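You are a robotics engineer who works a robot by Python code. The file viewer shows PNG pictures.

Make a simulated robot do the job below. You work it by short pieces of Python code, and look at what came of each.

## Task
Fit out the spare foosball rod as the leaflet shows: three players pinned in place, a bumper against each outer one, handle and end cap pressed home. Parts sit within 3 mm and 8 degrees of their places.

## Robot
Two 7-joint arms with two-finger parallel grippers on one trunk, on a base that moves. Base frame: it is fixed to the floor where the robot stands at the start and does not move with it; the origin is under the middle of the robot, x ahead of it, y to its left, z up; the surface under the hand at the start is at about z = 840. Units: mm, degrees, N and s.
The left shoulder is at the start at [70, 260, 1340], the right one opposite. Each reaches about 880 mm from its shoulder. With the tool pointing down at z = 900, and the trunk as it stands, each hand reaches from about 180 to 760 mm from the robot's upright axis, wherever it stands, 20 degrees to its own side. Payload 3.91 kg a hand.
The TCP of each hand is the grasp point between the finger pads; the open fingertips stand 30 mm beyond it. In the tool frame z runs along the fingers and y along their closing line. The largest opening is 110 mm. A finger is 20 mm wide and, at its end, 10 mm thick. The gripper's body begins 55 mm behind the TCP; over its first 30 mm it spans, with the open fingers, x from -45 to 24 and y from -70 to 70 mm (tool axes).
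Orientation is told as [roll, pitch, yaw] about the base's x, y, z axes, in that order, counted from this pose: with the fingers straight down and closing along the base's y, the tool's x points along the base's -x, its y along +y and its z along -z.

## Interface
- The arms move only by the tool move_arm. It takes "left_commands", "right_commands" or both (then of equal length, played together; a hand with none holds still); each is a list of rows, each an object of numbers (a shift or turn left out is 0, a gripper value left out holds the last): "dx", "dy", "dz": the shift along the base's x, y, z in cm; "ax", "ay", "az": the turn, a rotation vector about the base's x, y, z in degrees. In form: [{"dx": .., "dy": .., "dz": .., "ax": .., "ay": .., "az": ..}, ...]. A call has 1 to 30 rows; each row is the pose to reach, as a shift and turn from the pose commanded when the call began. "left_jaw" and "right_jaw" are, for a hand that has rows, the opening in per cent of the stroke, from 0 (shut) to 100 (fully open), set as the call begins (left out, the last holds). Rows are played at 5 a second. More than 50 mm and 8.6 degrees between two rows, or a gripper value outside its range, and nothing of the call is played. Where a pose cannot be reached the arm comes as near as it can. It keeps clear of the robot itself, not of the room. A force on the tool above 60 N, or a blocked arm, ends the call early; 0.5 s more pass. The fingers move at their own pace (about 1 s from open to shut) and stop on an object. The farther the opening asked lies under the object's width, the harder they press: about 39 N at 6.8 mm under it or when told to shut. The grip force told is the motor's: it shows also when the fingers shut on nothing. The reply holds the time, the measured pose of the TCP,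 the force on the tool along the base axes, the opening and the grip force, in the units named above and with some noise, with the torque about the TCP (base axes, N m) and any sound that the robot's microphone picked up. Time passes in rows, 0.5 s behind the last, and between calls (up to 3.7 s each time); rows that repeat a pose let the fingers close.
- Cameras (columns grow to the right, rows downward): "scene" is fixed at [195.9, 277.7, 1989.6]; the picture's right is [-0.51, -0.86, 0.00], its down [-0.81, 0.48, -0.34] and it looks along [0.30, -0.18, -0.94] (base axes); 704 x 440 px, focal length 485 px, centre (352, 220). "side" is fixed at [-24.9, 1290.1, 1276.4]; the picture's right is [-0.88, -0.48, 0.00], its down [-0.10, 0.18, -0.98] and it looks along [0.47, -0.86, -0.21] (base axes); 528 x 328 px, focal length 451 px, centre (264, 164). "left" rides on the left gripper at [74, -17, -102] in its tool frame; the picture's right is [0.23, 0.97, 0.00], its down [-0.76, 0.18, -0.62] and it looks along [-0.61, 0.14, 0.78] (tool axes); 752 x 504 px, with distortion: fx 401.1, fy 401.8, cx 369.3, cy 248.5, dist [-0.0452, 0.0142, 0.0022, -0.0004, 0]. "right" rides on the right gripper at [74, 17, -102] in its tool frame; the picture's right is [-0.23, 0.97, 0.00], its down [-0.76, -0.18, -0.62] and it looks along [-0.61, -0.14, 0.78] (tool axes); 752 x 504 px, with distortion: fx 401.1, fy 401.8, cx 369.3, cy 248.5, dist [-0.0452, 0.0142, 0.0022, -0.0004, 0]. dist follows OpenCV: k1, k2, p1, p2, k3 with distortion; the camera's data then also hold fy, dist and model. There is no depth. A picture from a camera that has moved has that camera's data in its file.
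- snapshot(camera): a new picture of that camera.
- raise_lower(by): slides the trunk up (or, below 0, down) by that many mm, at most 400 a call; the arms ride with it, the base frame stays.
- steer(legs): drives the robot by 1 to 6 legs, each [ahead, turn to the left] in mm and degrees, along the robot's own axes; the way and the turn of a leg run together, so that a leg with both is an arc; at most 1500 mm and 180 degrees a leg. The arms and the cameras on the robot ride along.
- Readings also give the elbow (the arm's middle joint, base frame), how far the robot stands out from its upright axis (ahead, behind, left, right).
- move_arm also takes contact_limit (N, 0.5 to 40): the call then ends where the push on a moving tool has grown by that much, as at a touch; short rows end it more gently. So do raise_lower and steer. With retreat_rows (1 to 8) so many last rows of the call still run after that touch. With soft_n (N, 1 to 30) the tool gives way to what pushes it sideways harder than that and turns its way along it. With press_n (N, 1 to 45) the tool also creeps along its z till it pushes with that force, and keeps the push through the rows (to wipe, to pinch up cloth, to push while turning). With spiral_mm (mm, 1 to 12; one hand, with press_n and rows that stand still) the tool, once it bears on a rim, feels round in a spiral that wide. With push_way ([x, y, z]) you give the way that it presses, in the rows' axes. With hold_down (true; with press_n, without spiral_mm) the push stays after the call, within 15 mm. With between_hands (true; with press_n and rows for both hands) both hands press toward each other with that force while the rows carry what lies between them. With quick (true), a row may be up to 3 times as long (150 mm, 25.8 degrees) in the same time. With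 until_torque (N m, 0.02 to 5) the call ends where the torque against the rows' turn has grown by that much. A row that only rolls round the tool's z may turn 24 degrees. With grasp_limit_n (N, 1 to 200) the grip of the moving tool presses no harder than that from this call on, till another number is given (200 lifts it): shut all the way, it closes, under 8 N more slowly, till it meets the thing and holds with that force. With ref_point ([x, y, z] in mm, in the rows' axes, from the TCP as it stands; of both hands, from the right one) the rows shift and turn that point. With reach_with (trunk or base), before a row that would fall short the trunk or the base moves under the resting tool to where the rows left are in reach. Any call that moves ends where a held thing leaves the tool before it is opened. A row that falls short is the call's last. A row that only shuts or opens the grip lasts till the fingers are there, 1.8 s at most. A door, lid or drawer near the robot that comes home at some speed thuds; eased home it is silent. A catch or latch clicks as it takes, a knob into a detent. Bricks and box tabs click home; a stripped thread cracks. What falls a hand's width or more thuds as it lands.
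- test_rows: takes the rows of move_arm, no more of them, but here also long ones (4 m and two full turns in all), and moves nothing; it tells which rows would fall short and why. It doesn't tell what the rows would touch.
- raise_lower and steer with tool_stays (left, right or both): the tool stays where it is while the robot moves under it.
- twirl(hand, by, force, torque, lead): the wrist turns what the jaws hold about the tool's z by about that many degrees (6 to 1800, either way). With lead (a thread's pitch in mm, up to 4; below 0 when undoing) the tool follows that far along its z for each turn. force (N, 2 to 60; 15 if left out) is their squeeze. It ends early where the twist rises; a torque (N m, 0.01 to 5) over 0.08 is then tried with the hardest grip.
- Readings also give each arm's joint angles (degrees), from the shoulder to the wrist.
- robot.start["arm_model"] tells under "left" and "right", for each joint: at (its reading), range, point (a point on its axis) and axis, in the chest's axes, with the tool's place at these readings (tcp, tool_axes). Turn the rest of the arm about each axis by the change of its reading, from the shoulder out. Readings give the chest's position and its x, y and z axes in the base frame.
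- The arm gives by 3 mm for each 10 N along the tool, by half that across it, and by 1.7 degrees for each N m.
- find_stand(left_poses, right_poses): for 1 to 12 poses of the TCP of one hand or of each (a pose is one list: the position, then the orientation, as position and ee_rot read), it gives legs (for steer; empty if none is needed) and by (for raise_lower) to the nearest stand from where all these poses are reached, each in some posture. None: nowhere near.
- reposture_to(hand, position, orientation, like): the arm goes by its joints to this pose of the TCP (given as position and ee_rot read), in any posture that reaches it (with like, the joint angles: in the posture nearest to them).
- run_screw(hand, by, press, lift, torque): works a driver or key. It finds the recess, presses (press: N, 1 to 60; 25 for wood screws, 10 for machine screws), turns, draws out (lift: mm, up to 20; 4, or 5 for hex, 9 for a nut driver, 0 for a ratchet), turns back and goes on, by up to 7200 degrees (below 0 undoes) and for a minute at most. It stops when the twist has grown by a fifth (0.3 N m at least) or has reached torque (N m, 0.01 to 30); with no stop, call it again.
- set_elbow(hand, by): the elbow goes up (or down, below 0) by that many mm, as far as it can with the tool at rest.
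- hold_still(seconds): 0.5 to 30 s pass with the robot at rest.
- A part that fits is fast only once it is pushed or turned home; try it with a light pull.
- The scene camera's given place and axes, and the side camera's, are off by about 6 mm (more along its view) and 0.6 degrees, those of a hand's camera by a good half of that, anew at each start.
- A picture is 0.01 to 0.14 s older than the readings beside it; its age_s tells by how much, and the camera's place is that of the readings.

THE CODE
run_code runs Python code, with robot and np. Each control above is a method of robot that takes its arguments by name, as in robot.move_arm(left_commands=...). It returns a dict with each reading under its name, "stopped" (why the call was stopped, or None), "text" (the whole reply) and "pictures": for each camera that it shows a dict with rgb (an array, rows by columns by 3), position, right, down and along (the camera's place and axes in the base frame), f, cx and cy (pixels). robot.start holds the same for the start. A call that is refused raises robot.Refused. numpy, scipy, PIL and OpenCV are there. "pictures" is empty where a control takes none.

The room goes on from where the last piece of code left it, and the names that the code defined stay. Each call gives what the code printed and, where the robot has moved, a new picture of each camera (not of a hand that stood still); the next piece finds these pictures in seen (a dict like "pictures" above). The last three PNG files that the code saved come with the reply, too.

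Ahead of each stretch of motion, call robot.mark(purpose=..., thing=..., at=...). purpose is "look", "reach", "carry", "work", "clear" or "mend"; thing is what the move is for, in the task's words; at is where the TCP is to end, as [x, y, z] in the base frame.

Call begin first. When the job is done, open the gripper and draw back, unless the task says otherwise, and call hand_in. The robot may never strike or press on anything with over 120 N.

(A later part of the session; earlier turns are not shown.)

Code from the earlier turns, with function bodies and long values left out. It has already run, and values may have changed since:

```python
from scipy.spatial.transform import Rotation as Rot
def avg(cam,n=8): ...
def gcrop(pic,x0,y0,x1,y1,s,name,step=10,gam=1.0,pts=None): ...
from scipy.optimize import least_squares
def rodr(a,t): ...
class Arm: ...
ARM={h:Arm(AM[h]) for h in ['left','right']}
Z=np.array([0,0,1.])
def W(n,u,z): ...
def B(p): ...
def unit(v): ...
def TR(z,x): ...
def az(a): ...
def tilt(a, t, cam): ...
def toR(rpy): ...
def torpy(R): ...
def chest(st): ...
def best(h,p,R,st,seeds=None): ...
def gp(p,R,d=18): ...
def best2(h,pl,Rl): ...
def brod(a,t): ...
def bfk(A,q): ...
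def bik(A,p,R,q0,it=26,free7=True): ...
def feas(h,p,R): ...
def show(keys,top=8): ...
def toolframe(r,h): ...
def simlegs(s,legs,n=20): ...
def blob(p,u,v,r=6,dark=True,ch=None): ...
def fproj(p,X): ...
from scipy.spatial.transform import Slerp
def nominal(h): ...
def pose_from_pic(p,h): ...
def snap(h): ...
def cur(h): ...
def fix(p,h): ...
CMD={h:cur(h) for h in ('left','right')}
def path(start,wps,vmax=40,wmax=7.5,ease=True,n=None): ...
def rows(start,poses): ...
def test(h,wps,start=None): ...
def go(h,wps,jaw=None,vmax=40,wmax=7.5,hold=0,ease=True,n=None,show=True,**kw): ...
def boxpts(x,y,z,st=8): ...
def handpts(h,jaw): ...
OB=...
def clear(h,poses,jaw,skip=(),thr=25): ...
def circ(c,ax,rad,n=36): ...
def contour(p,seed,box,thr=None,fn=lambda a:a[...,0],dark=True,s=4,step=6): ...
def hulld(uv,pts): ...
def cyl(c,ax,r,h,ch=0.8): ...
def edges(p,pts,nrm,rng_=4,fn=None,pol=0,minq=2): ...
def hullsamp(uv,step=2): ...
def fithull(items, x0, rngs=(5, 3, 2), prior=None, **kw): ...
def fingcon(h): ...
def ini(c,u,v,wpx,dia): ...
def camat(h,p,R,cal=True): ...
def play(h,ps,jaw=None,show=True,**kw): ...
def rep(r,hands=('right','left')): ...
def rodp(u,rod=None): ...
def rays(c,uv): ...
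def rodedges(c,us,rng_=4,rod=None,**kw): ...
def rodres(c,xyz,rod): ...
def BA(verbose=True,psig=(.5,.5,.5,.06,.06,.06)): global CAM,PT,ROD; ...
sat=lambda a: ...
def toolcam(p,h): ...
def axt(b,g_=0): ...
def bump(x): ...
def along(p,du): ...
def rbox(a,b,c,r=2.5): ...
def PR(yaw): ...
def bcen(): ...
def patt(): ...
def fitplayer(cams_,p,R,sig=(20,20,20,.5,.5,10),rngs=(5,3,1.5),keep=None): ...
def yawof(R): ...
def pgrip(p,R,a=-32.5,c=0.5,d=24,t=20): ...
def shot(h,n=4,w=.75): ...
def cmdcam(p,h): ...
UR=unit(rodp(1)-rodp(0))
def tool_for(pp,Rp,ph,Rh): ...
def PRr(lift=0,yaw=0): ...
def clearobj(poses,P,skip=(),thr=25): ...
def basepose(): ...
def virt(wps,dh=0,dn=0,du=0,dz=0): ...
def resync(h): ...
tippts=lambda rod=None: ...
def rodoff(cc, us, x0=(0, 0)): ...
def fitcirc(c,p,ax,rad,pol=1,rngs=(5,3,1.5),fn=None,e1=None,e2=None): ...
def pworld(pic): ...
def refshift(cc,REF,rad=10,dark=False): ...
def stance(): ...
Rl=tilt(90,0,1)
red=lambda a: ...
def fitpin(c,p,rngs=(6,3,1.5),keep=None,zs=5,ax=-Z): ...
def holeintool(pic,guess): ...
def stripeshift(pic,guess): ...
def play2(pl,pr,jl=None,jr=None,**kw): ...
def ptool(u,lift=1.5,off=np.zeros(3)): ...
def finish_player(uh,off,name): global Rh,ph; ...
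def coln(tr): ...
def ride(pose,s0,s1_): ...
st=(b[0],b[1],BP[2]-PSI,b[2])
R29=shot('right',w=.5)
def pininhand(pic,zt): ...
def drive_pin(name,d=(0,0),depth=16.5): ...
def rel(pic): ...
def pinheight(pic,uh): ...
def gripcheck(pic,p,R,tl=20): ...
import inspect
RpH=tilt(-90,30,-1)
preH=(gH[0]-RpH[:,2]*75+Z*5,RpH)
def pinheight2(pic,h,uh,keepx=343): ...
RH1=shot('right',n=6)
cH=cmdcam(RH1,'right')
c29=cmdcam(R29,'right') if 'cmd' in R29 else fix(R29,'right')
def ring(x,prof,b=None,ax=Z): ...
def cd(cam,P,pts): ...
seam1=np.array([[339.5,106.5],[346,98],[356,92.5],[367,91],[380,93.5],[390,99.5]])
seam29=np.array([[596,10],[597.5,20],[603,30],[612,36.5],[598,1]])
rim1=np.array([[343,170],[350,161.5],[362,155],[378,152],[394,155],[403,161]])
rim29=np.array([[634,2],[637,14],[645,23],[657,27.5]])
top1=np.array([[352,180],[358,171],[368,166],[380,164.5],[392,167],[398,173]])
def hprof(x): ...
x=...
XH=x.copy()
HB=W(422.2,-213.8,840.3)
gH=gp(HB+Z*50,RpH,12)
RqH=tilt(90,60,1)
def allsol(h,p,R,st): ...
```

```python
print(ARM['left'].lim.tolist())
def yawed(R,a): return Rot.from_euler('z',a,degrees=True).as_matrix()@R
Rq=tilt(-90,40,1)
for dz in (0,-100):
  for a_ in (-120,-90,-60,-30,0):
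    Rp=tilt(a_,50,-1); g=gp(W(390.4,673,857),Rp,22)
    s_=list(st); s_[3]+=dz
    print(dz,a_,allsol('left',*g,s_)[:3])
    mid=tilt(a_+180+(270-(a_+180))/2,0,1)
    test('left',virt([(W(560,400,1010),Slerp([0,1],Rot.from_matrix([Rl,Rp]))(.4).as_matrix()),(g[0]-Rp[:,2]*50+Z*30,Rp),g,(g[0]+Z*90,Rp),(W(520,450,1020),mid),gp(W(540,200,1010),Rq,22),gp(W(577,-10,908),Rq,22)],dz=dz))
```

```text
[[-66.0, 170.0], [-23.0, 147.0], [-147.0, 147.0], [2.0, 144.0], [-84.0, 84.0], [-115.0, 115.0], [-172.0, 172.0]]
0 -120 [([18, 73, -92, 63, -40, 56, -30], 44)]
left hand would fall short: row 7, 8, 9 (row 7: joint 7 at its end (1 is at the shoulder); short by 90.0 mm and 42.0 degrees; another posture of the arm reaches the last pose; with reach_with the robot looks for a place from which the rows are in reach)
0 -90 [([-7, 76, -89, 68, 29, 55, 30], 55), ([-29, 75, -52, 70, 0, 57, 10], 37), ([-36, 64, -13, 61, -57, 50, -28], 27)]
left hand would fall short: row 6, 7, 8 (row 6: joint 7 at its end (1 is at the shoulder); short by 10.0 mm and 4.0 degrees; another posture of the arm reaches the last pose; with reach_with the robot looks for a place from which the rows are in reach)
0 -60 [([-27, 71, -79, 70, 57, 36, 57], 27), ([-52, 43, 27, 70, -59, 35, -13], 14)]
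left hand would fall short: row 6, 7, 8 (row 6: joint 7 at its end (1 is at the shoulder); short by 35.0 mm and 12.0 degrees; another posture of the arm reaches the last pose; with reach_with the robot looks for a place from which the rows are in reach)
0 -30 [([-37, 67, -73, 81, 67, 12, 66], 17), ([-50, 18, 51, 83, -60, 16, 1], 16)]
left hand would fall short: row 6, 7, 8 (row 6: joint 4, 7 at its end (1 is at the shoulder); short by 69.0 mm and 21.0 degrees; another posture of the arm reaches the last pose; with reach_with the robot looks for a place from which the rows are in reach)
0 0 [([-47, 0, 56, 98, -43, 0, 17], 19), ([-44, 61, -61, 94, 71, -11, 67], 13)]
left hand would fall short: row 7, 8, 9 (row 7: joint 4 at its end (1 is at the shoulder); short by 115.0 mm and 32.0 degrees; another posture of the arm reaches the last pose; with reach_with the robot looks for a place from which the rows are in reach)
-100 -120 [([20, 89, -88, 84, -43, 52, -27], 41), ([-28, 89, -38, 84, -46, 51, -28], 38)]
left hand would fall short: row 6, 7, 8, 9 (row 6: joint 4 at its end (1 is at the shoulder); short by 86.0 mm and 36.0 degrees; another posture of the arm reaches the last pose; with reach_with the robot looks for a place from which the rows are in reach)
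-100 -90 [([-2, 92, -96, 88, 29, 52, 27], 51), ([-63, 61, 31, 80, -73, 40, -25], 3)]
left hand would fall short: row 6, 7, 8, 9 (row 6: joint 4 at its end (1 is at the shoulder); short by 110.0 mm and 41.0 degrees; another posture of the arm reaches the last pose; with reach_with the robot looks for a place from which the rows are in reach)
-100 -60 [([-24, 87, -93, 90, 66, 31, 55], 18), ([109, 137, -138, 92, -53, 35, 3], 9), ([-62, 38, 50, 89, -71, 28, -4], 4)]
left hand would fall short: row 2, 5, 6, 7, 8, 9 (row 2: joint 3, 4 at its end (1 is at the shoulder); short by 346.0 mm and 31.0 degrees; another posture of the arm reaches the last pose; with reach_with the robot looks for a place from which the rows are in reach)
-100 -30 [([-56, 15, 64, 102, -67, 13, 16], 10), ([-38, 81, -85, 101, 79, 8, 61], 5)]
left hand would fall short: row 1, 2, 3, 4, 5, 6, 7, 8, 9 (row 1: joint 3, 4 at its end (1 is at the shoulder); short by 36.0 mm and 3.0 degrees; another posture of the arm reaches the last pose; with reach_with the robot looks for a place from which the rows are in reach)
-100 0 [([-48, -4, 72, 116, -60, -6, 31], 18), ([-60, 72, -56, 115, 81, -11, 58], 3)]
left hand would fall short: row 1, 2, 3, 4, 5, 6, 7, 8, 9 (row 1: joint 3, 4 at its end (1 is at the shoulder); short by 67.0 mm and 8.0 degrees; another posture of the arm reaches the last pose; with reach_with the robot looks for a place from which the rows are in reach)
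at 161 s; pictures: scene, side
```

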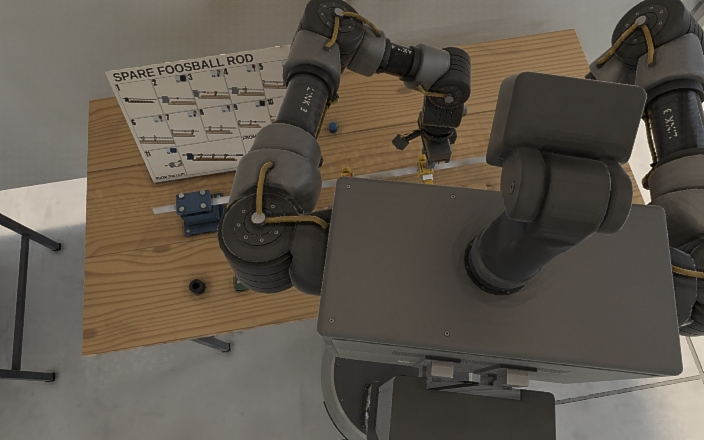

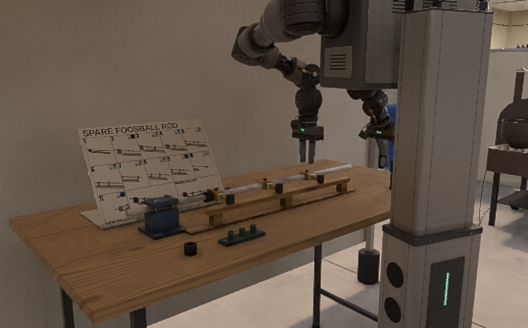

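```python
def roll(R,a): return R@Rot.from_euler('z',a,degrees=True).as_matrix()
Rp=tilt(-90,50,-1); g=gp(W(390.4,673,857),Rp,22)
print(B(roll(Rp,-90)[:,0]))
base_=[(W(560,400,1010),Slerp([0,1],Rot.from_matrix([Rl,Rp]))(.4).as_matrix()),(g[0]-Rp[:,2]*50+Z*30,Rp),g,(g[0]+Z*70,Rp)]
for name,via in (('A',[(W(450,600,1000),roll(tilt(-90,47,-1),-60)),(W(520,450,1020),roll(tilt(-90,43,-1),-120)),(W(570,250,1020),Rq)]),
                 ('B',[(W(480,620,1000),roll(tilt(-90,47,-1),-60)),(W(580,480,1020),roll(tilt(-90,43,-1),-120)),(W(620,250,1020),Rq)]),
                 ('C',[(W(470,500,1000),roll(tilt(-90,47,-1),-30)),(W(540,250,1010),roll(tilt(-90,43,-1),-90)),(W(577,50,1010),Rq)]),
                 ):
    print(name); test('left',base_+via+[gp(W(577,-100,990),Rq,22),gp(W(577,-185,950),Rq,22),gp(W(577,-185,908),Rq,22),gp(W(577,-10,908),Rq,22)])
```

```text
[-1.  0. -0.]
A
left hand would fall short: row 9, 10 (row 9: joint 7 at its end (1 is at the shoulder); short by 65.0 mm and 20.0 degrees; another posture of the arm reaches the last pose; with reach_with the robot looks for a place from which the rows are in reach)
B
left hand would fall short: row 9, 10 (row 9: joint 7 at its end (1 is at the shoulder); short by 66.0 mm and 18.0 degrees; another posture of the arm reaches the last pose; with reach_with the robot looks for a place from which the rows are in reach)
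C
left hand would fall short: row 8, 9 (row 8: joint 7 at its end (1 is at the shoulder); short by 48.0 mm and 22.0 degrees; another posture of the arm reaches the last pose; with reach_with the robot looks for a place from which the rows are in reach)
at 161 s; pictures: scene, side
```

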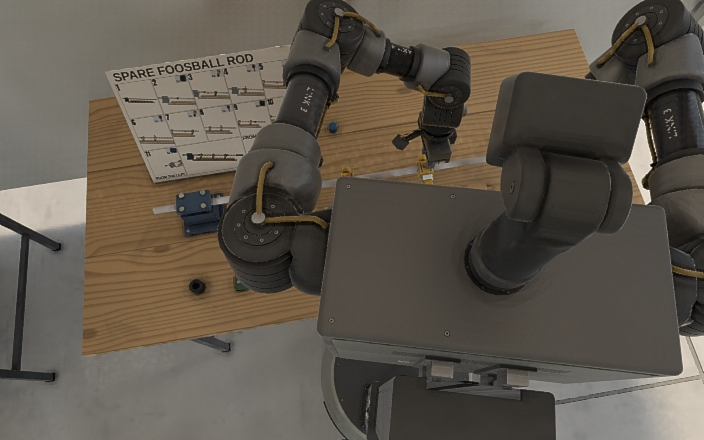

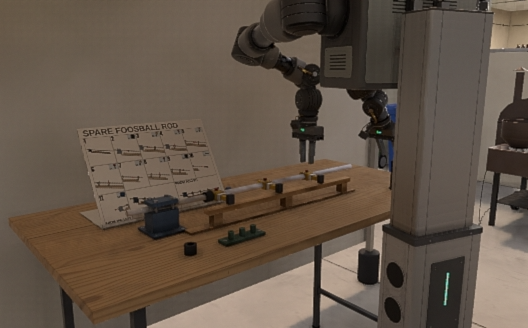

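```python
print(np.round(robot.start['arm_model']['left']['axis'],2).tolist(),np.round(robot.start['arm_model']['left']['point']).tolist(),robot.start['arm_model']['left']['at'])
def rollU(R,a): return Rot.from_rotvec(UR*np.radians(a)).as_matrix()@R
via=[(W(450,600,1000),roll(tilt(-90,47,-1),-60)),(W(520,450,1020),roll(tilt(-90,43,-1),-120)),(W(570,250,1020),Rq)]
print(B(rollU(Rq,-20)[:,2]))
for dz in (0,-80,-150,-220):
  for ra in (0,-20,20):
    Rq_=rollU(Rq,ra)
    print(dz,ra,end=' ')
    test('left',base_+via+virt([gp(W(577,-100,990),Rq_,22),gp(W(577,-180,950),Rq_,22),gp(W(577,-180,908),Rq_,22),gp(W(577,-10,908),Rq_,22)],dz=dz))
```

```text
[[0.0, -1.0, -0.0], [0.86, 0.0, -0.51], [-0.27, -0.85, -0.45], [-0.26, 0.52, -0.82], [-0.26, -0.85, -0.46], [-0.96, 0.3, 0.0], [-0.0, -0.0, 1.0]] [[70.0, 188.0, 0.0], [70.0, 260.0, 0.0], [100.0, 356.0, 52.0], [200.0, 578.0, 161.0], [424.0, 582.0, 93.0], [435.0, 616.0, 24.0], [435.0, 616.0, -31.0]] [-30.62, 121.9, 11.21, 89.6, -66.51, 27.21, 107.18]
[ 0.3 -0.6 -0.7]
0 0 left hand would fall short: row 9, 10 (row 9: joint 7 at its end (1 is at the shoulder); short by 65.0 mm and 20.0 degrees; another posture of the arm reaches the last pose; with reach_with the robot looks for a place from which the rows are in reach)
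0 -20 left hand would fall short: row 9, 10, 11, 12, 13 (row 9: joint 7 at its end (1 is at the shoulder); short by 65.0 mm and 20.0 degrees; another posture of the arm reaches the last pose; with reach_with the robot looks for a place from which the rows are in reach)
0 20 left hand would fall short: row 9, 10, 13 (row 9: joint 7 at its end (1 is at the shoulder); short by 65.0 mm and 20.0 degrees; another posture of the arm reaches the last pose; with reach_with the robot looks for a place from which the rows are in reach)
-80 0 left hand would fall short: row 9, 10 (row 9: joint 7 at its end (1 is at the shoulder); short by 65.0 mm and 20.0 degrees; another posture of the arm reaches the last pose; with reach_with the robot looks for a place from which the rows are in reach)
-80 -20 left hand would fall short: row 9, 10, 11, 12, 13, 14 (row 9: joint 7 at its end (1 is at the shoulder); short by 65.0 mm and 20.0 degrees; another posture of the arm reaches the last pose; with reach_with the robot looks for a place from which the rows are in reach)
-80 20 left hand would fall short: row 9, 10 (row 9: joint 7 at its end (1 is at the shoulder); short by 65.0 mm and 20.0 degrees; another posture of the arm reaches the last pose; with reach_with the robot looks for a place from which the rows are in reach)
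-150 0 left hand would fall short: row 9, 10 (row 9: joint 7 at its end (1 is at the shoulder); short by 65.0 mm and 20.0 degrees; another posture of the arm reaches the last pose; with reach_with the robot looks for a place from which the rows are in reach)
-150 -20 left hand would fall short: row 9, 10, 11, 12, 13, 14 (row 9: joint 7 at its end (1 is at the shoulder); short by 65.0 mm and 20.0 degrees; another posture of the arm reaches the last pose; with reach_with the robot looks for a place from which the rows are in reach)
-150 20 left hand would fall short: row 9, 10 (row 9: joint 7 at its end (1 is at the shoulder); short by 65.0 mm and 20.0 degrees; another posture of the arm reaches the last pose; with reach_with the robot looks for a place from which the rows are in reach)
-220 0 left hand would fall short: row 9, 10 (row 9: joint 7 at its end (1 is at the shoulder); short by 65.0 mm and 20.0 degrees; another posture of the arm reaches the last pose; with reach_with the robot looks for a place from which the rows are in reach)
-220 -20 left hand would fall short: row 9, 10, 11, 12, 13, 14 (row 9: joint 7 at its end (1 is at the shoulder); short by 65.0 mm and 20.0 degrees; another posture of the arm reaches the last pose; with reach_with the robot looks for a place from which the rows are in reach)
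-220 20 left hand would fall short: row 9, 10 (row 9: joint 7 at its end (1 is at the shoulder); short by 65.0 mm and 20.0 degrees; another posture of the arm reaches the last pose; with reach_with the robot looks for a place from which the rows are in reach)
at 161 s; pictures: scene, side
```

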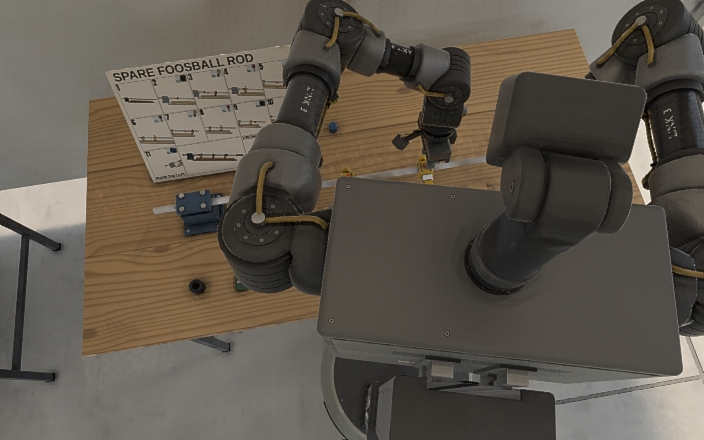

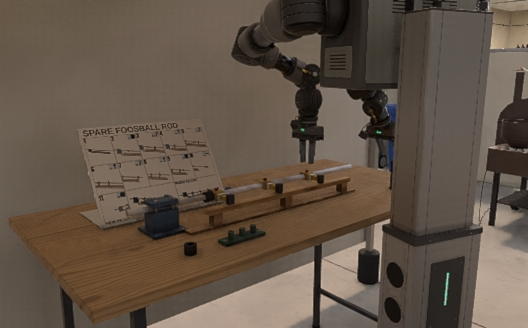

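```python
def viaB(z=992):
    return [(W(440,610,z-15),roll(tilt(-90,48,-1),-40)),(W(500,450,z),roll(tilt(-90,45,-1),-90)),(W(550,220,z),roll(tilt(-90,42,-1),-130)),(W(572,20,z),roll(tilt(-90,40,-1),-160))]
for dz in (0,-100,-150):
    test('left',base_+viaB()+virt([gp(W(577,-130,965),Rq,22),gp(W(577,-180,945),Rq,22),gp(W(577,-180,908),Rq,22),gp(W(577,-60,908),Rq,22),gp(W(577,-10,908),Rq,22),gp(W(577,-10,908),tilt(-90,0,1),22),gp(W(577,59,908),tilt(-90,0,1),22)],dz=dz))
pl=path(CMD['left'],[(CMD['left'][0]+W(-5,90,25),Slerp([0,1],Rot.from_matrix([Rl,Rp]))(.08).as_matrix())]+base_[:1]+[(W(440,680,965),Slerp([0,1],Rot.from_matrix([Rl,Rp]))(.9).as_matrix()),(g[0]-Rp[:,2]*45+Z*22,Rp)],vmax=42)
clear('left',pl,60,thr=40); print([B(p_[0]) for p_ in pl])
clear('left',path(pl[-1],[g]),60,thr=40)
cq=camat('left',*pl[-1]); print([np.round(fproj(cq,W(390.4,673,z))) for z in (840,865)])
sc=avg('scene',6)
```

```text
left hand would fall short: row 7, 8, 9, 14, 15 (row 7: joint 7 at its end (1 is at the shoulder); short by 53.0 mm and 9.0 degrees; another posture of the arm reaches the last pose; with reach_with the robot looks for a place from which the rows are in reach)
left hand would fall short: row 7, 8, 9, 10, 11, 12, 13, 14 (row 7: joint 7 at its end (1 is at the shoulder); short by 53.0 mm and 9.0 degrees; another posture of the arm reaches the last pose; with reach_with the robot looks for a place from which the rows are in reach)
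left hand would fall short: row 7, 8, 9, 10, 11, 12, 13, 14 (row 7: joint 7 at its end (1 is at the shoulder); short by 53.0 mm and 9.0 degrees; another posture of the arm reaches the last pose; with reach_with the robot looks for a place from which the rows are in reach)
near: {('finger', 'P3'): (34.6, 0), ('finger', 'b1'): (38.7, 16)} of 17
[array([575.6, 112.3, 994.4]), array([ 573.3,  155.2, 1007.5]), array([ 571.5,  198.9, 1009.8]), array([ 572.6,  244.3, 1009.9]), array([ 574.3,  290.2, 1009.9]), array([ 573.4,  335.5, 1010. ]), array([ 566.7,  378.9, 1010. ]), array([ 552.3,  419.8, 1009.7]), array([ 535.6,  461.8, 1007.6]), array([ 518.1,  504.6, 1003.3]), array([500.2, 547.4, 997.3]), array([482.2, 589.1, 989.5]), array([464.4, 628.8, 980.3]), array([447.1, 665.5, 969.8]), array([427.2, 697. , 954.8]), array([402.9, 715.7, 933.5]), array([390.4, 724.3, 922.1])]
near: {('finger', 'table'): (5.2, 1), ('finger', 'b1'): (13.4, 1), ('cam', 'table'): (23.9, 1)} of 2
[array([389.,  59.]), array([380., 112.])]
at 161 s; pictures: scene, side
```

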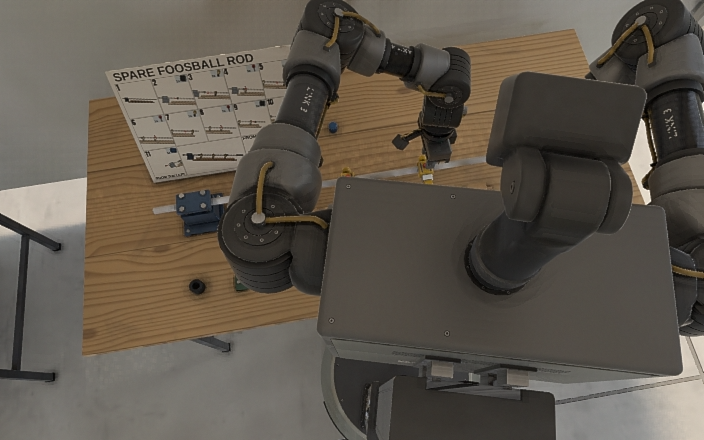

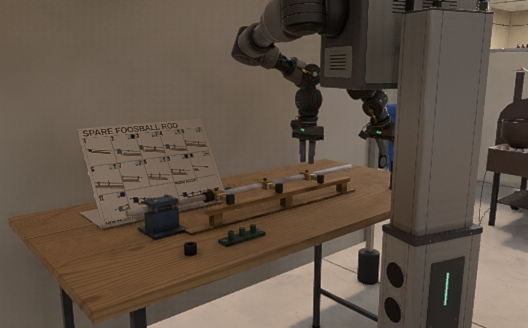

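```python
def family(h,p,R,st,q0,step=6):
    c,Rc=chest(st); pl_=Rc.T@(p-c); Rl_=Rc.T@R; A=ARM[h]; out=[]
    def solve(q):
        for k in range(25):
            t_,Rc_,ps,ax=A.fk(q); e=np.r_[(pl_-t_)/300,Rot.from_matrix(Rl_@Rc_.T).as_rotvec()]; J=np.r_[np.cross(ax,t_-ps).T/300,ax.T]
            dq=np.linalg.pinv(J)@e; dq*=min(1,.3/max(1e-9,np.abs(dq).max())); q=q+np.degrees(dq)
            if np.abs(e).max()<1e-4: break
        return q,J,np.abs(e).max()
    q,J,e=solve(np.array(q0,float)); qs=[q]
    for sg in (1,-1):
        q=qs[0]; J=solve(q)[1]; nv=np.linalg.svd(J)[2][-1]; nv*=sg*np.sign(nv[0]); L_=[]
        for k in range(30):
            q,J,e=solve(q+nv*step); n2=np.linalg.svd(J)[2][-1]; nv=n2*np.sign(n2@nv); L_.append(q)
        out=out+L_ if sg==-1 else L_[::-1]+[qs[0]]
    res=[]
    for q in out:
        m=np.minimum(q-A.lim[:,0],A.lim[:,1]-q).min()
        if m>0: 
            el=Rc@A.fk(q)[2][3]+c; res.append((np.round(q).astype(int).tolist(),int(m),np.round(B(el)).astype(int).tolist()))
    return res
for nm,pz,q0_ in (('pick',g,[-7,76,-89,68,29,55,30]),('v1',viaB()[1],[30,60,-90,110,0,30,-80]),('v2',viaB()[2],[50,40,-90,120,0,0,-100]),('v3',viaB()[3],[53,18,-93,100,-31,-22,-118]),('tip',gp(W(577,-180,908),Rq,22),[57,-14,-96,48,-31,-10,-117])):
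    print(nm); [print('   ',r_) for r_ in family('left',*pz,st,q0_)[::4]]
```

```text
pick
    ([14, 64, -146, 48, 82, 37, 68], 1, [391, 730, 1227])
    ([13, 68, -133, 55, 69, 45, 58], 13, [390, 742, 1248])
    ([9, 72, -120, 61, 55, 50, 48], 27, [384, 752, 1266])
    ([2, 75, -105, 65, 42, 53, 38], 41, [375, 760, 1279])
    ([-7, 76, -89, 68, 29, 55, 30], 55, [365, 765, 1288])
    ([-17, 76, -73, 69, 17, 56, 22], 49, [355, 769, 1293])
    ([-26, 76, -57, 70, 4, 57, 13], 39, [343, 772, 1294])
    ([-33, 74, -42, 70, -10, 56, 4], 32, [331, 773, 1291])
    ([-37, 71, -29, 68, -27, 55, -7], 28, [318, 772, 1283])
    ([-37, 67, -19, 65, -44, 53, -19], 28, [307, 767, 1267])
    ([-35, 63, -11, 59, -61, 48, -31], 23, [300, 758, 1247])
    ([-31, 59, -3, 51, -76, 41, -42], 7, [299, 746, 1224])
v1
v2
    ([84, 39, -145, 122, 8, -20, -165], 1, [631, 550, 1354])
    ([76, 46, -129, 122, -5, -20, -167], 4, [607, 588, 1321])
    ([65, 50, -111, 122, -17, -20, -170], 2, [581, 613, 1287])
    ([53, 52, -93, 122, -27, -21, -171], 0, [554, 627, 1253])
v3
    ([91, 3, -145, 102, 5, -20, -100], 1, [645, 311, 1388])
    ([83, 11, -131, 102, -8, -20, -108], 16, [650, 359, 1346])
    ([75, 16, -115, 102, -21, -22, -116], 32, [643, 395, 1297])
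    ([65, 20, -99, 101, -33, -24, -124], 42, [623, 419, 1247])
    ([54, 20, -82, 100, -44, -28, -131], 39, [595, 429, 1197])
    ([44, 18, -66, 99, -55, -32, -138], 28, [559, 427, 1152])
    ([35, 13, -50, 97, -66, -38, -145], 17, [518, 410, 1113])
    ([27, 6, -34, 96, -77, -46, -152], 6, [475, 380, 1085])
tip
    ([75, -22, -145, 53, -3, 1, -69], 0, [547, 172, 1293])
    ([70, -18, -130, 53, -12, -1, -84], 5, [554, 192, 1270])
    ([65, -15, -115, 52, -21, -4, -99], 8, [553, 208, 1244])
    ([59, -13, -100, 50, -29, -9, -113], 9, [544, 220, 1217])
    ([53, -13, -84, 48, -35, -15, -128], 10, [528, 227, 1192])
    ([47, -13, -68, 47, -38, -23, -143], 9, [508, 230, 1169])
    ([40, -15, -53, 47, -39, -32, -158], 7, [483, 228, 1148])
at 161 s; pictures: none, as the robot has not moved
```

```python
def viaC(sched):
    return [(W(n_,u_,z_),roll(tilt(-90,t_,-1),f_)) for n_,u_,z_,t_,f_ in sched]
tail=[gp(W(577,-180,945),Rq,22),gp(W(577,-180,908),Rq,22),gp(W(577,-60,908),Rq,22),gp(W(577,-60,908),tilt(-90,0,1),22),gp(W(577,59,908),tilt(-90,0,1),22)]
S_={'a':[(470,610,980,48,-15),(550,450,992,45,-40),(580,220,992,42,-85),(580,20,992,40,-135),(577,-120,980,40,-172)],
    'b':[(480,610,980,48,-20),(580,450,992,45,-50),(610,220,992,42,-100),(595,20,992,40,-145),(577,-120,980,40,-175)],
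    'c':[(470,610,980,48,-10),(550,450,992,45,-25),(580,220,992,42,-65),(580,20,992,40,-122),(577,-120,980,40,-168)]}
for k,v in S_.items():
    print(k,end=' '); test('left',base_+viaC(v)+tail)
```

```text
a left hand would fall short: row 8, 9, 10, 11, 12, 13, 14 (row 8: joint 5, 7 at its end (1 is at the shoulder); short by 28.0 mm and 7.0 degrees; another posture of the arm reaches the last pose; with reach_with the robot looks for a place from which the rows are in reach)
b left hand would fall short: row 8, 9, 10, 11, 12, 13, 14 (row 8: joint 5, 7 at its end (1 is at the shoulder); short by 78.0 mm and 19.0 degrees; another posture of the arm reaches the last pose; with reach_with the robot looks for a place from which the rows are in reach)
c left hand would fall short: row 9, 10, 11, 12, 13, 14 (row 9: the arm would meet the robot's body; short by 67.0 mm and 23.0 degrees; another posture of the arm reaches the last pose; with reach_with the robot looks for a place from which the rows are in reach)
at 161 s; pictures: scene, side
```

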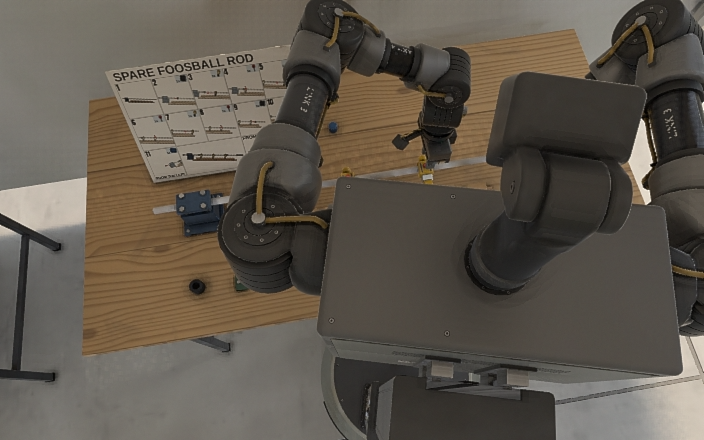

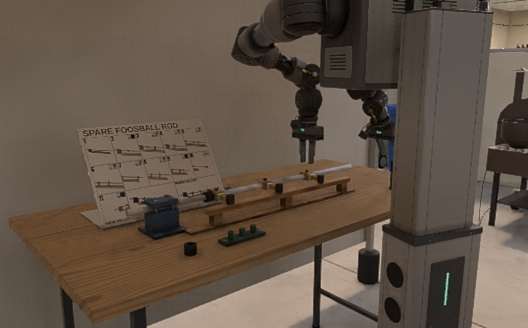

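```python
def fkw(h,q,st):
    c,Rc=chest(st); t_,R_,ps,ax=ARM[h].fk(np.array(q,float)); return Rc@t_+c,Rc@R_
def iksol(h,pose,st,q0):
    fam=family(h,*pose,st,q0,step=3); return min(fam,key=lambda f_:np.abs(np.array(f_[0])-q0).sum())[0]
lift=(g[0]+Z*70,Rp); pre_tip=gp(W(577,-170,965),Rq,22)
qa=np.array(iksol('left',lift,st,np.array([-7,76,-89,68,29,55,30]))); qb=np.array(iksol('left',pre_tip,st,np.array([65,-15,-115,60,-21,-4,-99])))
print(qa,qb)
jp=[fkw('left',qa+(qb-qa)*s_,st) for s_ in np.linspace(0,1,11)]
for p_,R_ in jp: print(B(p_),np.round(B(R_[:,2]),2),np.round(B(R_[:,0]),2))
clear('left',jp,30,thr=60)
test('left',base_+jp[1:]+tail)
```

```text
[ -8  87 -90  82  29  52  28] [  74  -11 -115   66  -23   -8  -90]
[389.  689.2 938.4] [-0.  -0.8 -0.6] [-0.   0.6 -0.8]
[407.7 620.6 874.6] [ 0.  -0.8 -0.6] [ 0.2  0.6 -0.8]
[434.8 536.4 824.6] [ 0.  -0.8 -0.6] [ 0.4  0.5 -0.8]
[466.9 440.9 792.2] [ 0.  -0.8 -0.5] [ 0.6  0.5 -0.7]
[500.  339.6 779.3] [-0.  -0.8 -0.5] [ 0.8  0.3 -0.6]
[530.2 237.6 785. ] [-0.1 -0.8 -0.5] [ 0.9  0.1 -0.4]
[554.6 139.8 807. ] [-0.1 -0.8 -0.6] [ 1.  -0.1 -0.1]
[571.8  49.5 841.7] [-0.2 -0.8 -0.6] [ 0.9 -0.3  0.1]
[581.4 -30.9 885.5] [-0.1 -0.7 -0.7] [ 0.7 -0.5  0.4]
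[ 583.8 -100.5  935. ] [-0.1 -0.7 -0.7] [ 0.4 -0.7  0.6]
[ 579.5 -159.7  988. ] [ 0.  -0.7 -0.8] [-0.  -0.8  0.7]
near: {('finger', 'b1'): (15.4, 1), ('finger', 'table'): (0.0, 2), ('finger', 'pins'): (0.0, 2), ('body', 'table'): (0.0, 2), ('body', 'b1'): (4.4, 2), ('cam', 'table'): (0.0, 2), ('cam', 'b1'): (12.0, 2), ('finger', 'rail'): (3.5, 3), ('body', 'rail'): (0.0, 3), ('body', 'clamp'): (43.7, 2), ('body', 'pins'): (0.0, 2), ('body', 'P1'): (0.0, 3), ('wrist', 'table'): (0.0, 3), ('wrist', 'pins'): (15.2, 3), ('wrist', 'b1'): (3.2, 2), ('finger', 'P1'): (54.1, 3), ('body', 'rod'): (0.0, 6), ('cam', 'rail'): (5.9, 4), ('cam', 'clamp'): (46.3, 3), ('wrist', 'rod'): (0.0, 5), ('wrist', 'rail'): (0.0, 3), ('wrist', 'clamp'): (34.8, 3), ('wrist', 'P1'): (0.0, 4), ('body', 'P2'): (0.0, 5), ('cam', 'P1'): (59.0, 4), ('finger', 'P2'): (53.6, 5), ('cam', 'rod'): (26.8, 6), ('cam', 'leaflet'): (57.6, 5), ('wrist', 'P2'): (0.0, 6), ('finger', 'rod'): (0.0, 7), ('body', 'P3'): (0.0, 7), ('cam', 'P2'): (16.9, 6), ('finger', 'P3'): (0.0, 7), ('cam', 'P3'): (29.4, 7), ('wrist', 'P3'): (0.0, 8)} of 11
left hand would fall short: row 14, 15, 18 (row 14: the arm would meet the robot's body; short by 47.0 mm and 201.0 degrees; another posture of the arm reaches the last pose; with reach_with the robot looks for a place from which the rows are in reach)
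at 161 s; pictures: scene, side
```

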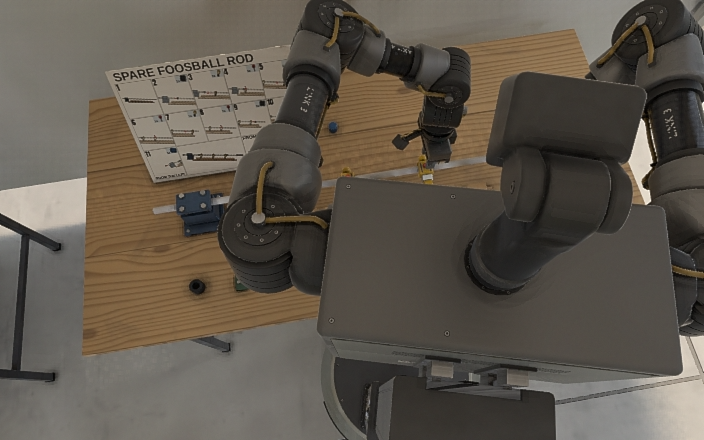

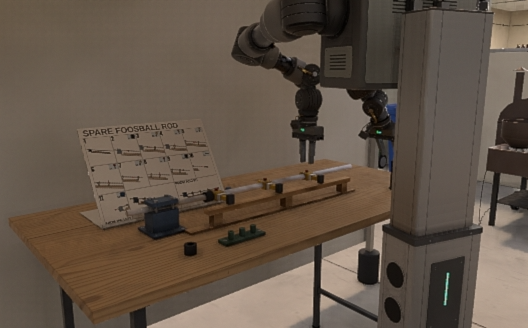

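```python
S_={'a':[(450,610,980,48,25),(520,450,992,45,60),(560,220,992,42,115),(575,20,992,40,158),(577,-120,980,40,178)],
    'b':[(470,610,980,48,30),(550,450,992,45,75),(577,220,992,42,135),(577,20,992,40,175),(577,-120,980,40,180)]}
for k,v in S_.items():
    print(k,end=' '); test('left',base_+viaC(v)+tail)
    clear('left',path(lift,viaC(v)+tail[:2]),30,thr=50)
```

```text
a left hand would fall short: row 13 (row 13: the arm would meet the other arm; short by 10.0 mm and 238.0 degrees; another posture of the arm reaches the last pose; with reach_with the robot looks for a place from which the rows are in reach)
near: {('finger', 'P1'): (21.0, 7), ('body', 'P1'): (48.5, 9), ('finger', 'rod'): (8.9, 27), ('finger', 'P2'): (22.0, 13), ('body', 'P2'): (47.9, 16), ('finger', 'P3'): (24.3, 18), ('body', 'rod'): (21.1, 27)} of 28
b left hand would fall short: row 14 (row 14: the arm would meet the other arm; short by 10.0 mm and 238.0 degrees; another posture of the arm reaches the last pose; with reach_with the robot looks for a place from which the rows are in reach)
near: {('finger', 'P1'): (19.0, 7), ('finger', 'rod'): (8.9, 29), ('body', 'P1'): (47.5, 13), ('finger', 'P2'): (21.8, 15), ('finger', 'P3'): (28.2, 21), ('body', 'rod'): (21.1, 29)} of 30
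at 161 s; pictures: scene, side
```

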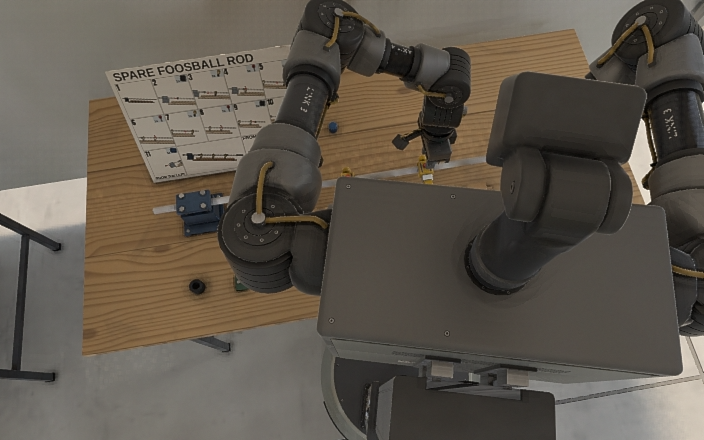

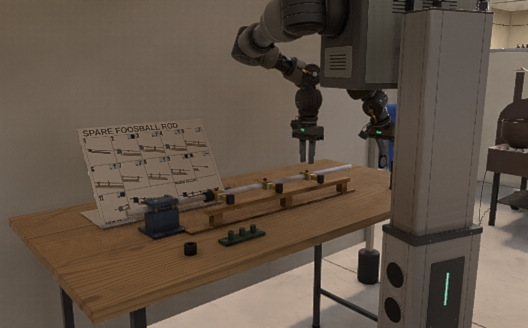

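```python
for dz in (-100,-150,-200):
    s_=list(st); s_[3]+=dz; print('dz',dz)
    print('  tip',allsol('left',*gp(W(577,-180,908),Rq,22),s_)[:1])
    print('  up',allsol('left',*gp(W(577,59,908),tilt(-90,0,1),22),s_)[:1])
    for a_,t_ in ((90,40),(90,30),(60,40),(30,40)): print('  cappick',a_,t_,allsol('left',*gp(W(765,289,852),tilt(a_,t_,-1),22),s_)[:2])
    for t_ in (50,60): print('  capplace',t_,allsol('left',*gp(W(577,775,908),tilt(-90,t_,1),22),s_)[:2])
    for u_ in (-330,-225,-130): print('  handle',u_,allsol('right',*gp(W(577,u_,908),RqH,12),s_)[:1])
```

```text
dz -100
  tip [([66, -8, -90, 67, -41, -18, -105], 15)]
  up [([89, -3, -114, 92, -66, -2, -69], 18)]
  cappick 90 40 []
  cappick 90 30 [([80, 0, -130, 47, -81, 7, -114], 3)]
  cappick 60 40 [([36, 16, -52, 81, 2, -112, 110], 3), ([81, 1, -133, 66, -81, -13, -120], 3)]
  cappick 30 40 [([32, 27, -58, 96, 7, -98, 89], 17), ([29, 24, -46, 95, -24, -98, 108], 17)]
  capplace 50 [([22, 80, -95, 39, 38, 88, -118], 27), ([53, 73, -123, 29, -52, 96, 161], 11)]
  capplace 60 [([18, 71, -79, 21, 14, 107, -136], 8)]
  handle -330 [([66, 36, -127, 26, 25, 94, -114], 20)]
  handle -225 [([78, 40, -128, 63, -13, 66, -142], 19)]
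  handle -130 [([75, 39, -114, 77, -23, 50, -144], 28)]
dz -150
  tip [([72, -8, -89, 72, -46, -17, -98], 15)]
  up [([97, -3, -114, 97, -65, 4, -65], 19)]
  cappick 90 40 []
  cappick 90 30 [([89, 2, -134, 59, -80, 13, -108], 4)]
  cappick 60 40 [([89, 1, -136, 76, -81, -8, -115], 3)]
  cappick 30 40 [([38, 29, -64, 102, 24, -105, 76], 10), ([27, 21, -36, 102, -27, -105, 102], 10)]
  capplace 50 [([19, 84, -90, 41, 56, 91, -99], 24), ([-49, 94, -21, 55, 14, 84, -138], 17)]
  capplace 60 [([6, 81, -66, 37, 27, 102, -122], 13), ([57, 74, -131, 28, -41, 110, 169], 3)]
  handle -330 [([69, 39, -126, 30, 49, 96, -89], 19)]
  handle -225 [([84, 44, -125, 70, -22, 64, -145], 22)]
  handle -130 [([78, 43, -109, 83, -30, 48, -143], 29)]
dz -200
  tip [([78, -7, -89, 77, -49, -15, -90], 16)]
  up [([104, -2, -113, 101, -65, 10, -62], 19)]
  cappick 90 40 []
  cappick 90 30 [([96, 3, -137, 67, -80, 18, -105], 4)]
  cappick 60 40 [([97, 1, -138, 83, -80, -2, -113], 4)]
  cappick 30 40 [([98, 9, -135, 103, -77, -27, -127], 7), ([38, 28, -56, 108, 15, -112, 77], 3)]
  capplace 50 [([-12, 98, -59, 58, 34, 85, -120], 30), ([-48, 100, -11, 52, -53, 88, 168], 4)]
  capplace 60 [([-2, 91, -59, 50, 12, 98, -134], 17), ([38, 91, -99, 49, 17, 98, -130], 17)]
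  handle -330 [([78, 43, -134, 40, 55, 92, -81], 13)]
  handle -225 [([90, 47, -121, 76, -29, 63, -145], 26)]
  handle -130 [([81, 46, -105, 88, -35, 47, -140], 32)]
at 161 s; pictures: none, as the robot has not moved
```

```python
preB=(g[0]-Rp[:,2]*45+Z*22,Rp)
SL=Slerp([0,1],Rot.from_matrix([Rl,Rp]))
pl=path(CMD['left'],[(CMD['left'][0]+W(-5,90,22),SL(.08).as_matrix()),(W(545,400,1008),SL(.4).as_matrix()),(W(435,675,965),SL(.9).as_matrix()),preB],vmax=42); pl+=[pl[-1]]
pr=path(CMD['right'],[(gH[0]-RpH[:,2]*50,RpH),gH],vmax=12)
clear('left',pl,60,thr=35); clear('right',pr,56,thr=35); print(len(pl),len(pr))
tx=robot.test_rows(left_commands=rows(CMD['left'],pl),right_commands=rows(CMD['right'],pr+[pr[-1]]*(len(pl)-len(pr))))['text']; print(tx)
if 'every row' in tx:
    robot.mark(purpose='reach',thing='second bumper (left hand) and handle (right hand)',at=preB[0].tolist())
    r=play2(pl,pr,jl=60,jr=56)
    L=shot('left'); cL=cmdcam(L,'left')
    xb2,E,m=fithull([(cL,lambda x:cyl(W(x[0],x[1],840.3),Z,x[2],x[3],1.0),None)],[390.4,673,15.8,25],rngs=(10,5,3,2),pol=1,prior=lambda x:[(x[2]-15.8)*3,(x[3]-25)*3]); print(xb2,m)
    gcrop(L,300,0,480,180,5,'a.png',pts=E[0],gam=.6)
```

```text
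near: {('finger', 'P3'): (33.3, 0)} of 18
near: {('finger', 'handle'): (10.1, 2), ('body', 'handle'): (5.9, 8), ('finger', 'table'): (30.7, 8)} of 9
18 9
every row is in reach
t 165.7 stopped: None
  right nuz [ 420.1 -209.   900.6] F [-0.8 -0.5  0.7] T [0.0, 0.0, 0.01] open 56.0 grip 0.0 q [77, 9, -144, 106, -70, -30, -90]
  left nuz [391.1 722.7 921.9] F [ 0.1  0.7 -0.1] T [0.01, -0.03, 0.0] open 60.6 grip 0.1 q [8, 78, -120, 63, 58, 54, 50]
[391.1 675.   15.7  25.1] 0.1054753143341145
at 166 s; pictures: scene, right, left, side, a.png
```

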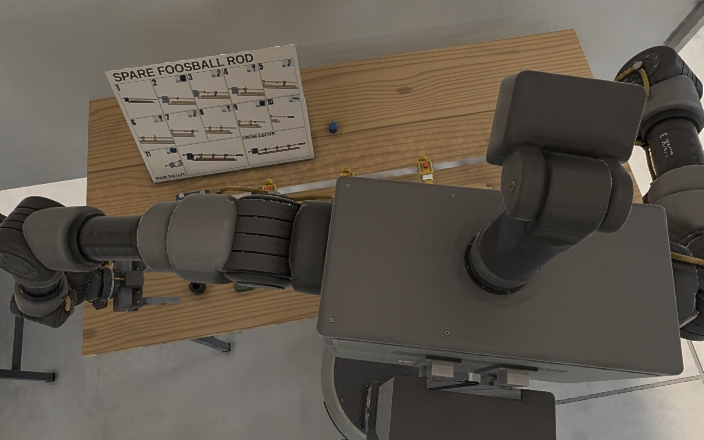

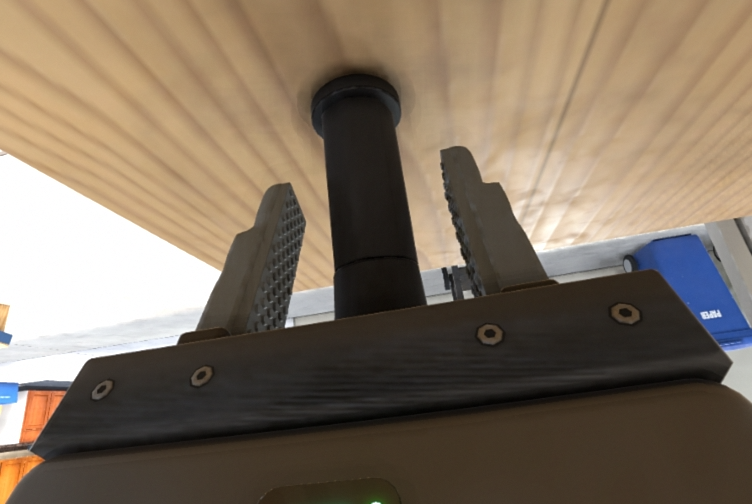

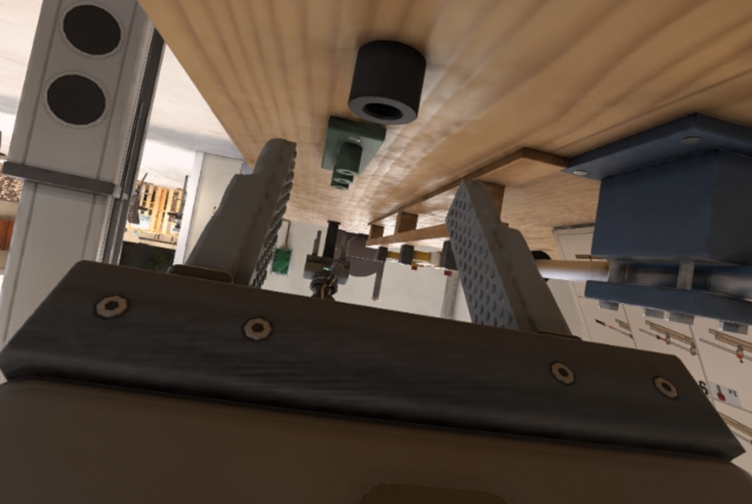

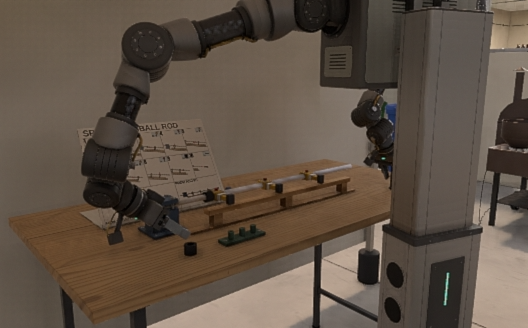

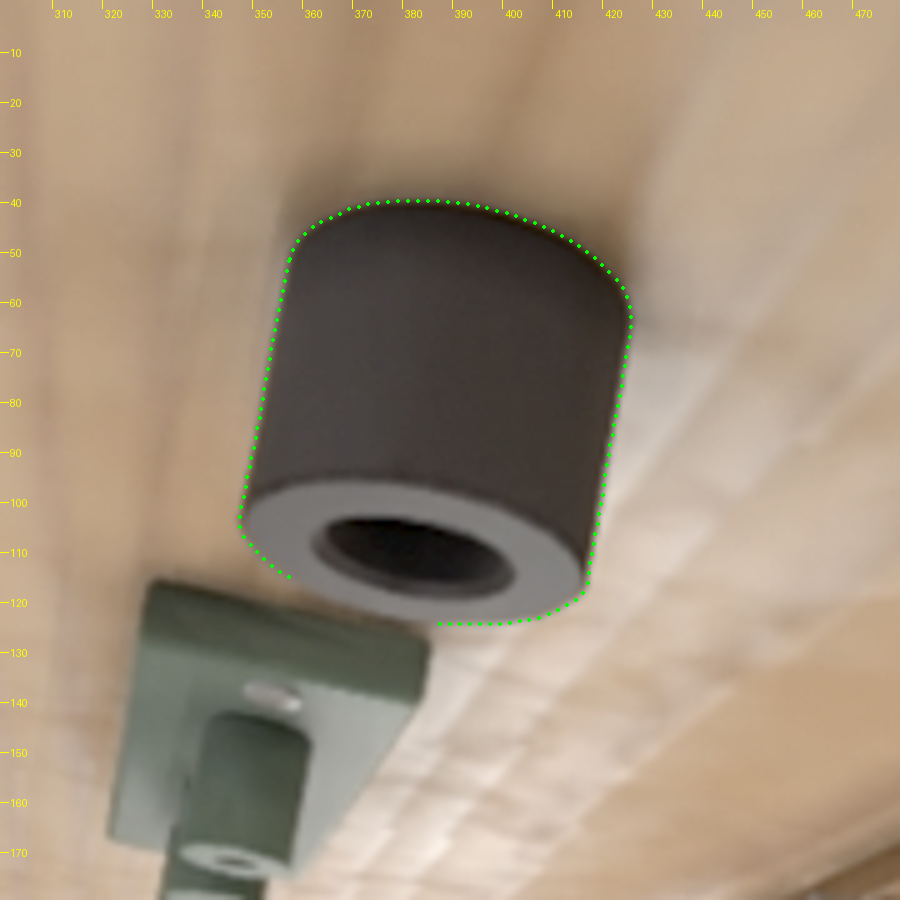

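```python
def handlefit(pic,b0,ax0,seam=None,sig=(5,5,5,3),keepf=None,rngs=(6,3,2)):
    ct=toolcam(pic,'right'); e1=unit(np.cross([0,1,0],ax0)); e2=np.cross(ax0,e1)
    def par(x): return b0+x[:3],unit(ax0+np.radians(x[3])*e1+np.radians(x[4])*e2)
    x=np.zeros(5); pf=hprof(XH)
    body=lambda e:e[:,1]<(358-(e[:,0]-88)*.155)-4
    for rg in rngs:
        E=[]; b,ax=par(x); vf=fproj(ct,b+ax*XH[3])[1]; vs=fproj(ct,b+ax*XH[5])[1]
        for k,keep in ((0,lambda e:e[:,1]<vf+8),(1,lambda e:(e[:,1]>vf+35)&(e[:,1]<vs-12))):
            P,nn=hullsamp(fproj(ct,ring(x,pf[k],b,ax))); e,ok=edges(ct,P,nn,rg,pol=1); ok&=keep(e)&body(e)
            if k==1: ok&=np.abs(nn[:,0])>.9
            if keepf: ok&=keepf(e)
            E.append((k,e[ok]))
        def f(x):
            b,ax=par(x); return np.concatenate([hulld(fproj(ct,ring(x,pf[k],b,ax)),e) for k,e in E]+[x/np.array([sig[0],sig[1],sig[2],sig[3],sig[3]])])
        s=least_squares(f,x,loss='cauchy',f_scale=.5); x=s.x
    return *par(x),np.concatenate([e for k,e in E]),float(np.median(np.abs(s.fun)))
RH2=shot('right'); tR,RR=CMD['right']
b0=RR.T@(HB-tR); ax0=RR.T@Z
b,ax,e,m=handlefit(RH2,b0,ax0,sig=(5,5,5,.3)); print(b0,b,ax0*100,ax*100,m,'grip pt',b+ax*50)
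gcrop(RH2,260,50,480,330,3,'a.png',pts=e,gam=.6)
```

```text
[25.  -0.  55.3] [23.4  0.1 54.5] [-50.    0.  -86.6] [-51.7  -0.  -85.6] 0.12758213026819476 grip pt [-2.5  0.1 11.7]
at 166 s; pictures: a.png
```

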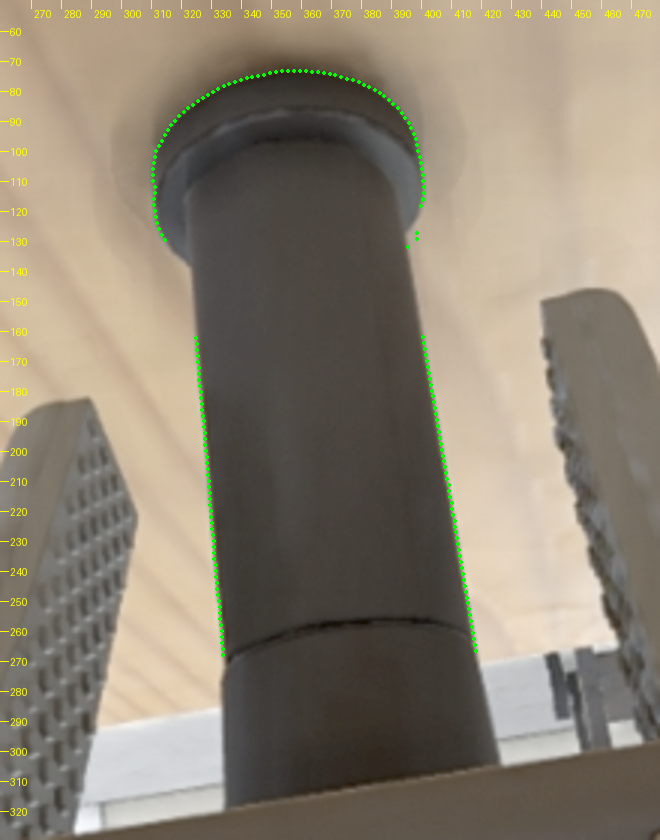

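```python
BB=W(391.1,675,840.3); g=gp(BB+Z*17,Rp,22)
pl=path(CMD['left'],[(g[0]-Rp[:,2]*18+Z*5,Rp),g],vmax=16); pl+=[pl[-1]]; print(len(pl))
robot.mark(purpose='reach',thing='second bumper; handle gripped',at=g[0].tolist())
r=play2(pl,[CMD['right']],jr=0)
L=shot('left'); ct=toolcam(L,'left'); axb=Rp.T@Z; cb0=Rp.T@(BB-g[0])
xx,E,m=fithull([(ct,lambda x:cyl(cb0+x[:3],axb,15.75,25,1.0),lambda e:e[:,1]<175)],[0,0,0],rngs=(8,4,2),pol=1,prior=lambda x:[x@axb/2]); print(cb0,xx,m)
gcrop(L,280,80,480,280,4,'a.png',pts=E[0],gam=.6)
```

```text
6
t 167.1 stopped: None
  right nuz [ 420.6 -208.9  900.5] F [ 0.2 -0.   0.4] T [0.0, 0.0, -0.02] open 28.2 grip 39.3 q [77, 9, -144, 106, -70, -30, -90]
  left nuz [390.7 689.2 869.7] F [ 0.5 -0.2 -0.2] T [0.01, 0.01, -0.01] open 60.6 grip 0.0 q [8, 72, -118, 60, 55, 51, 48]
[13.  -0.  32.9] [-1.9 -0.1  2. ] 0.09218736616701051
at 167 s; pictures: scene, right, left, side, a.png
```

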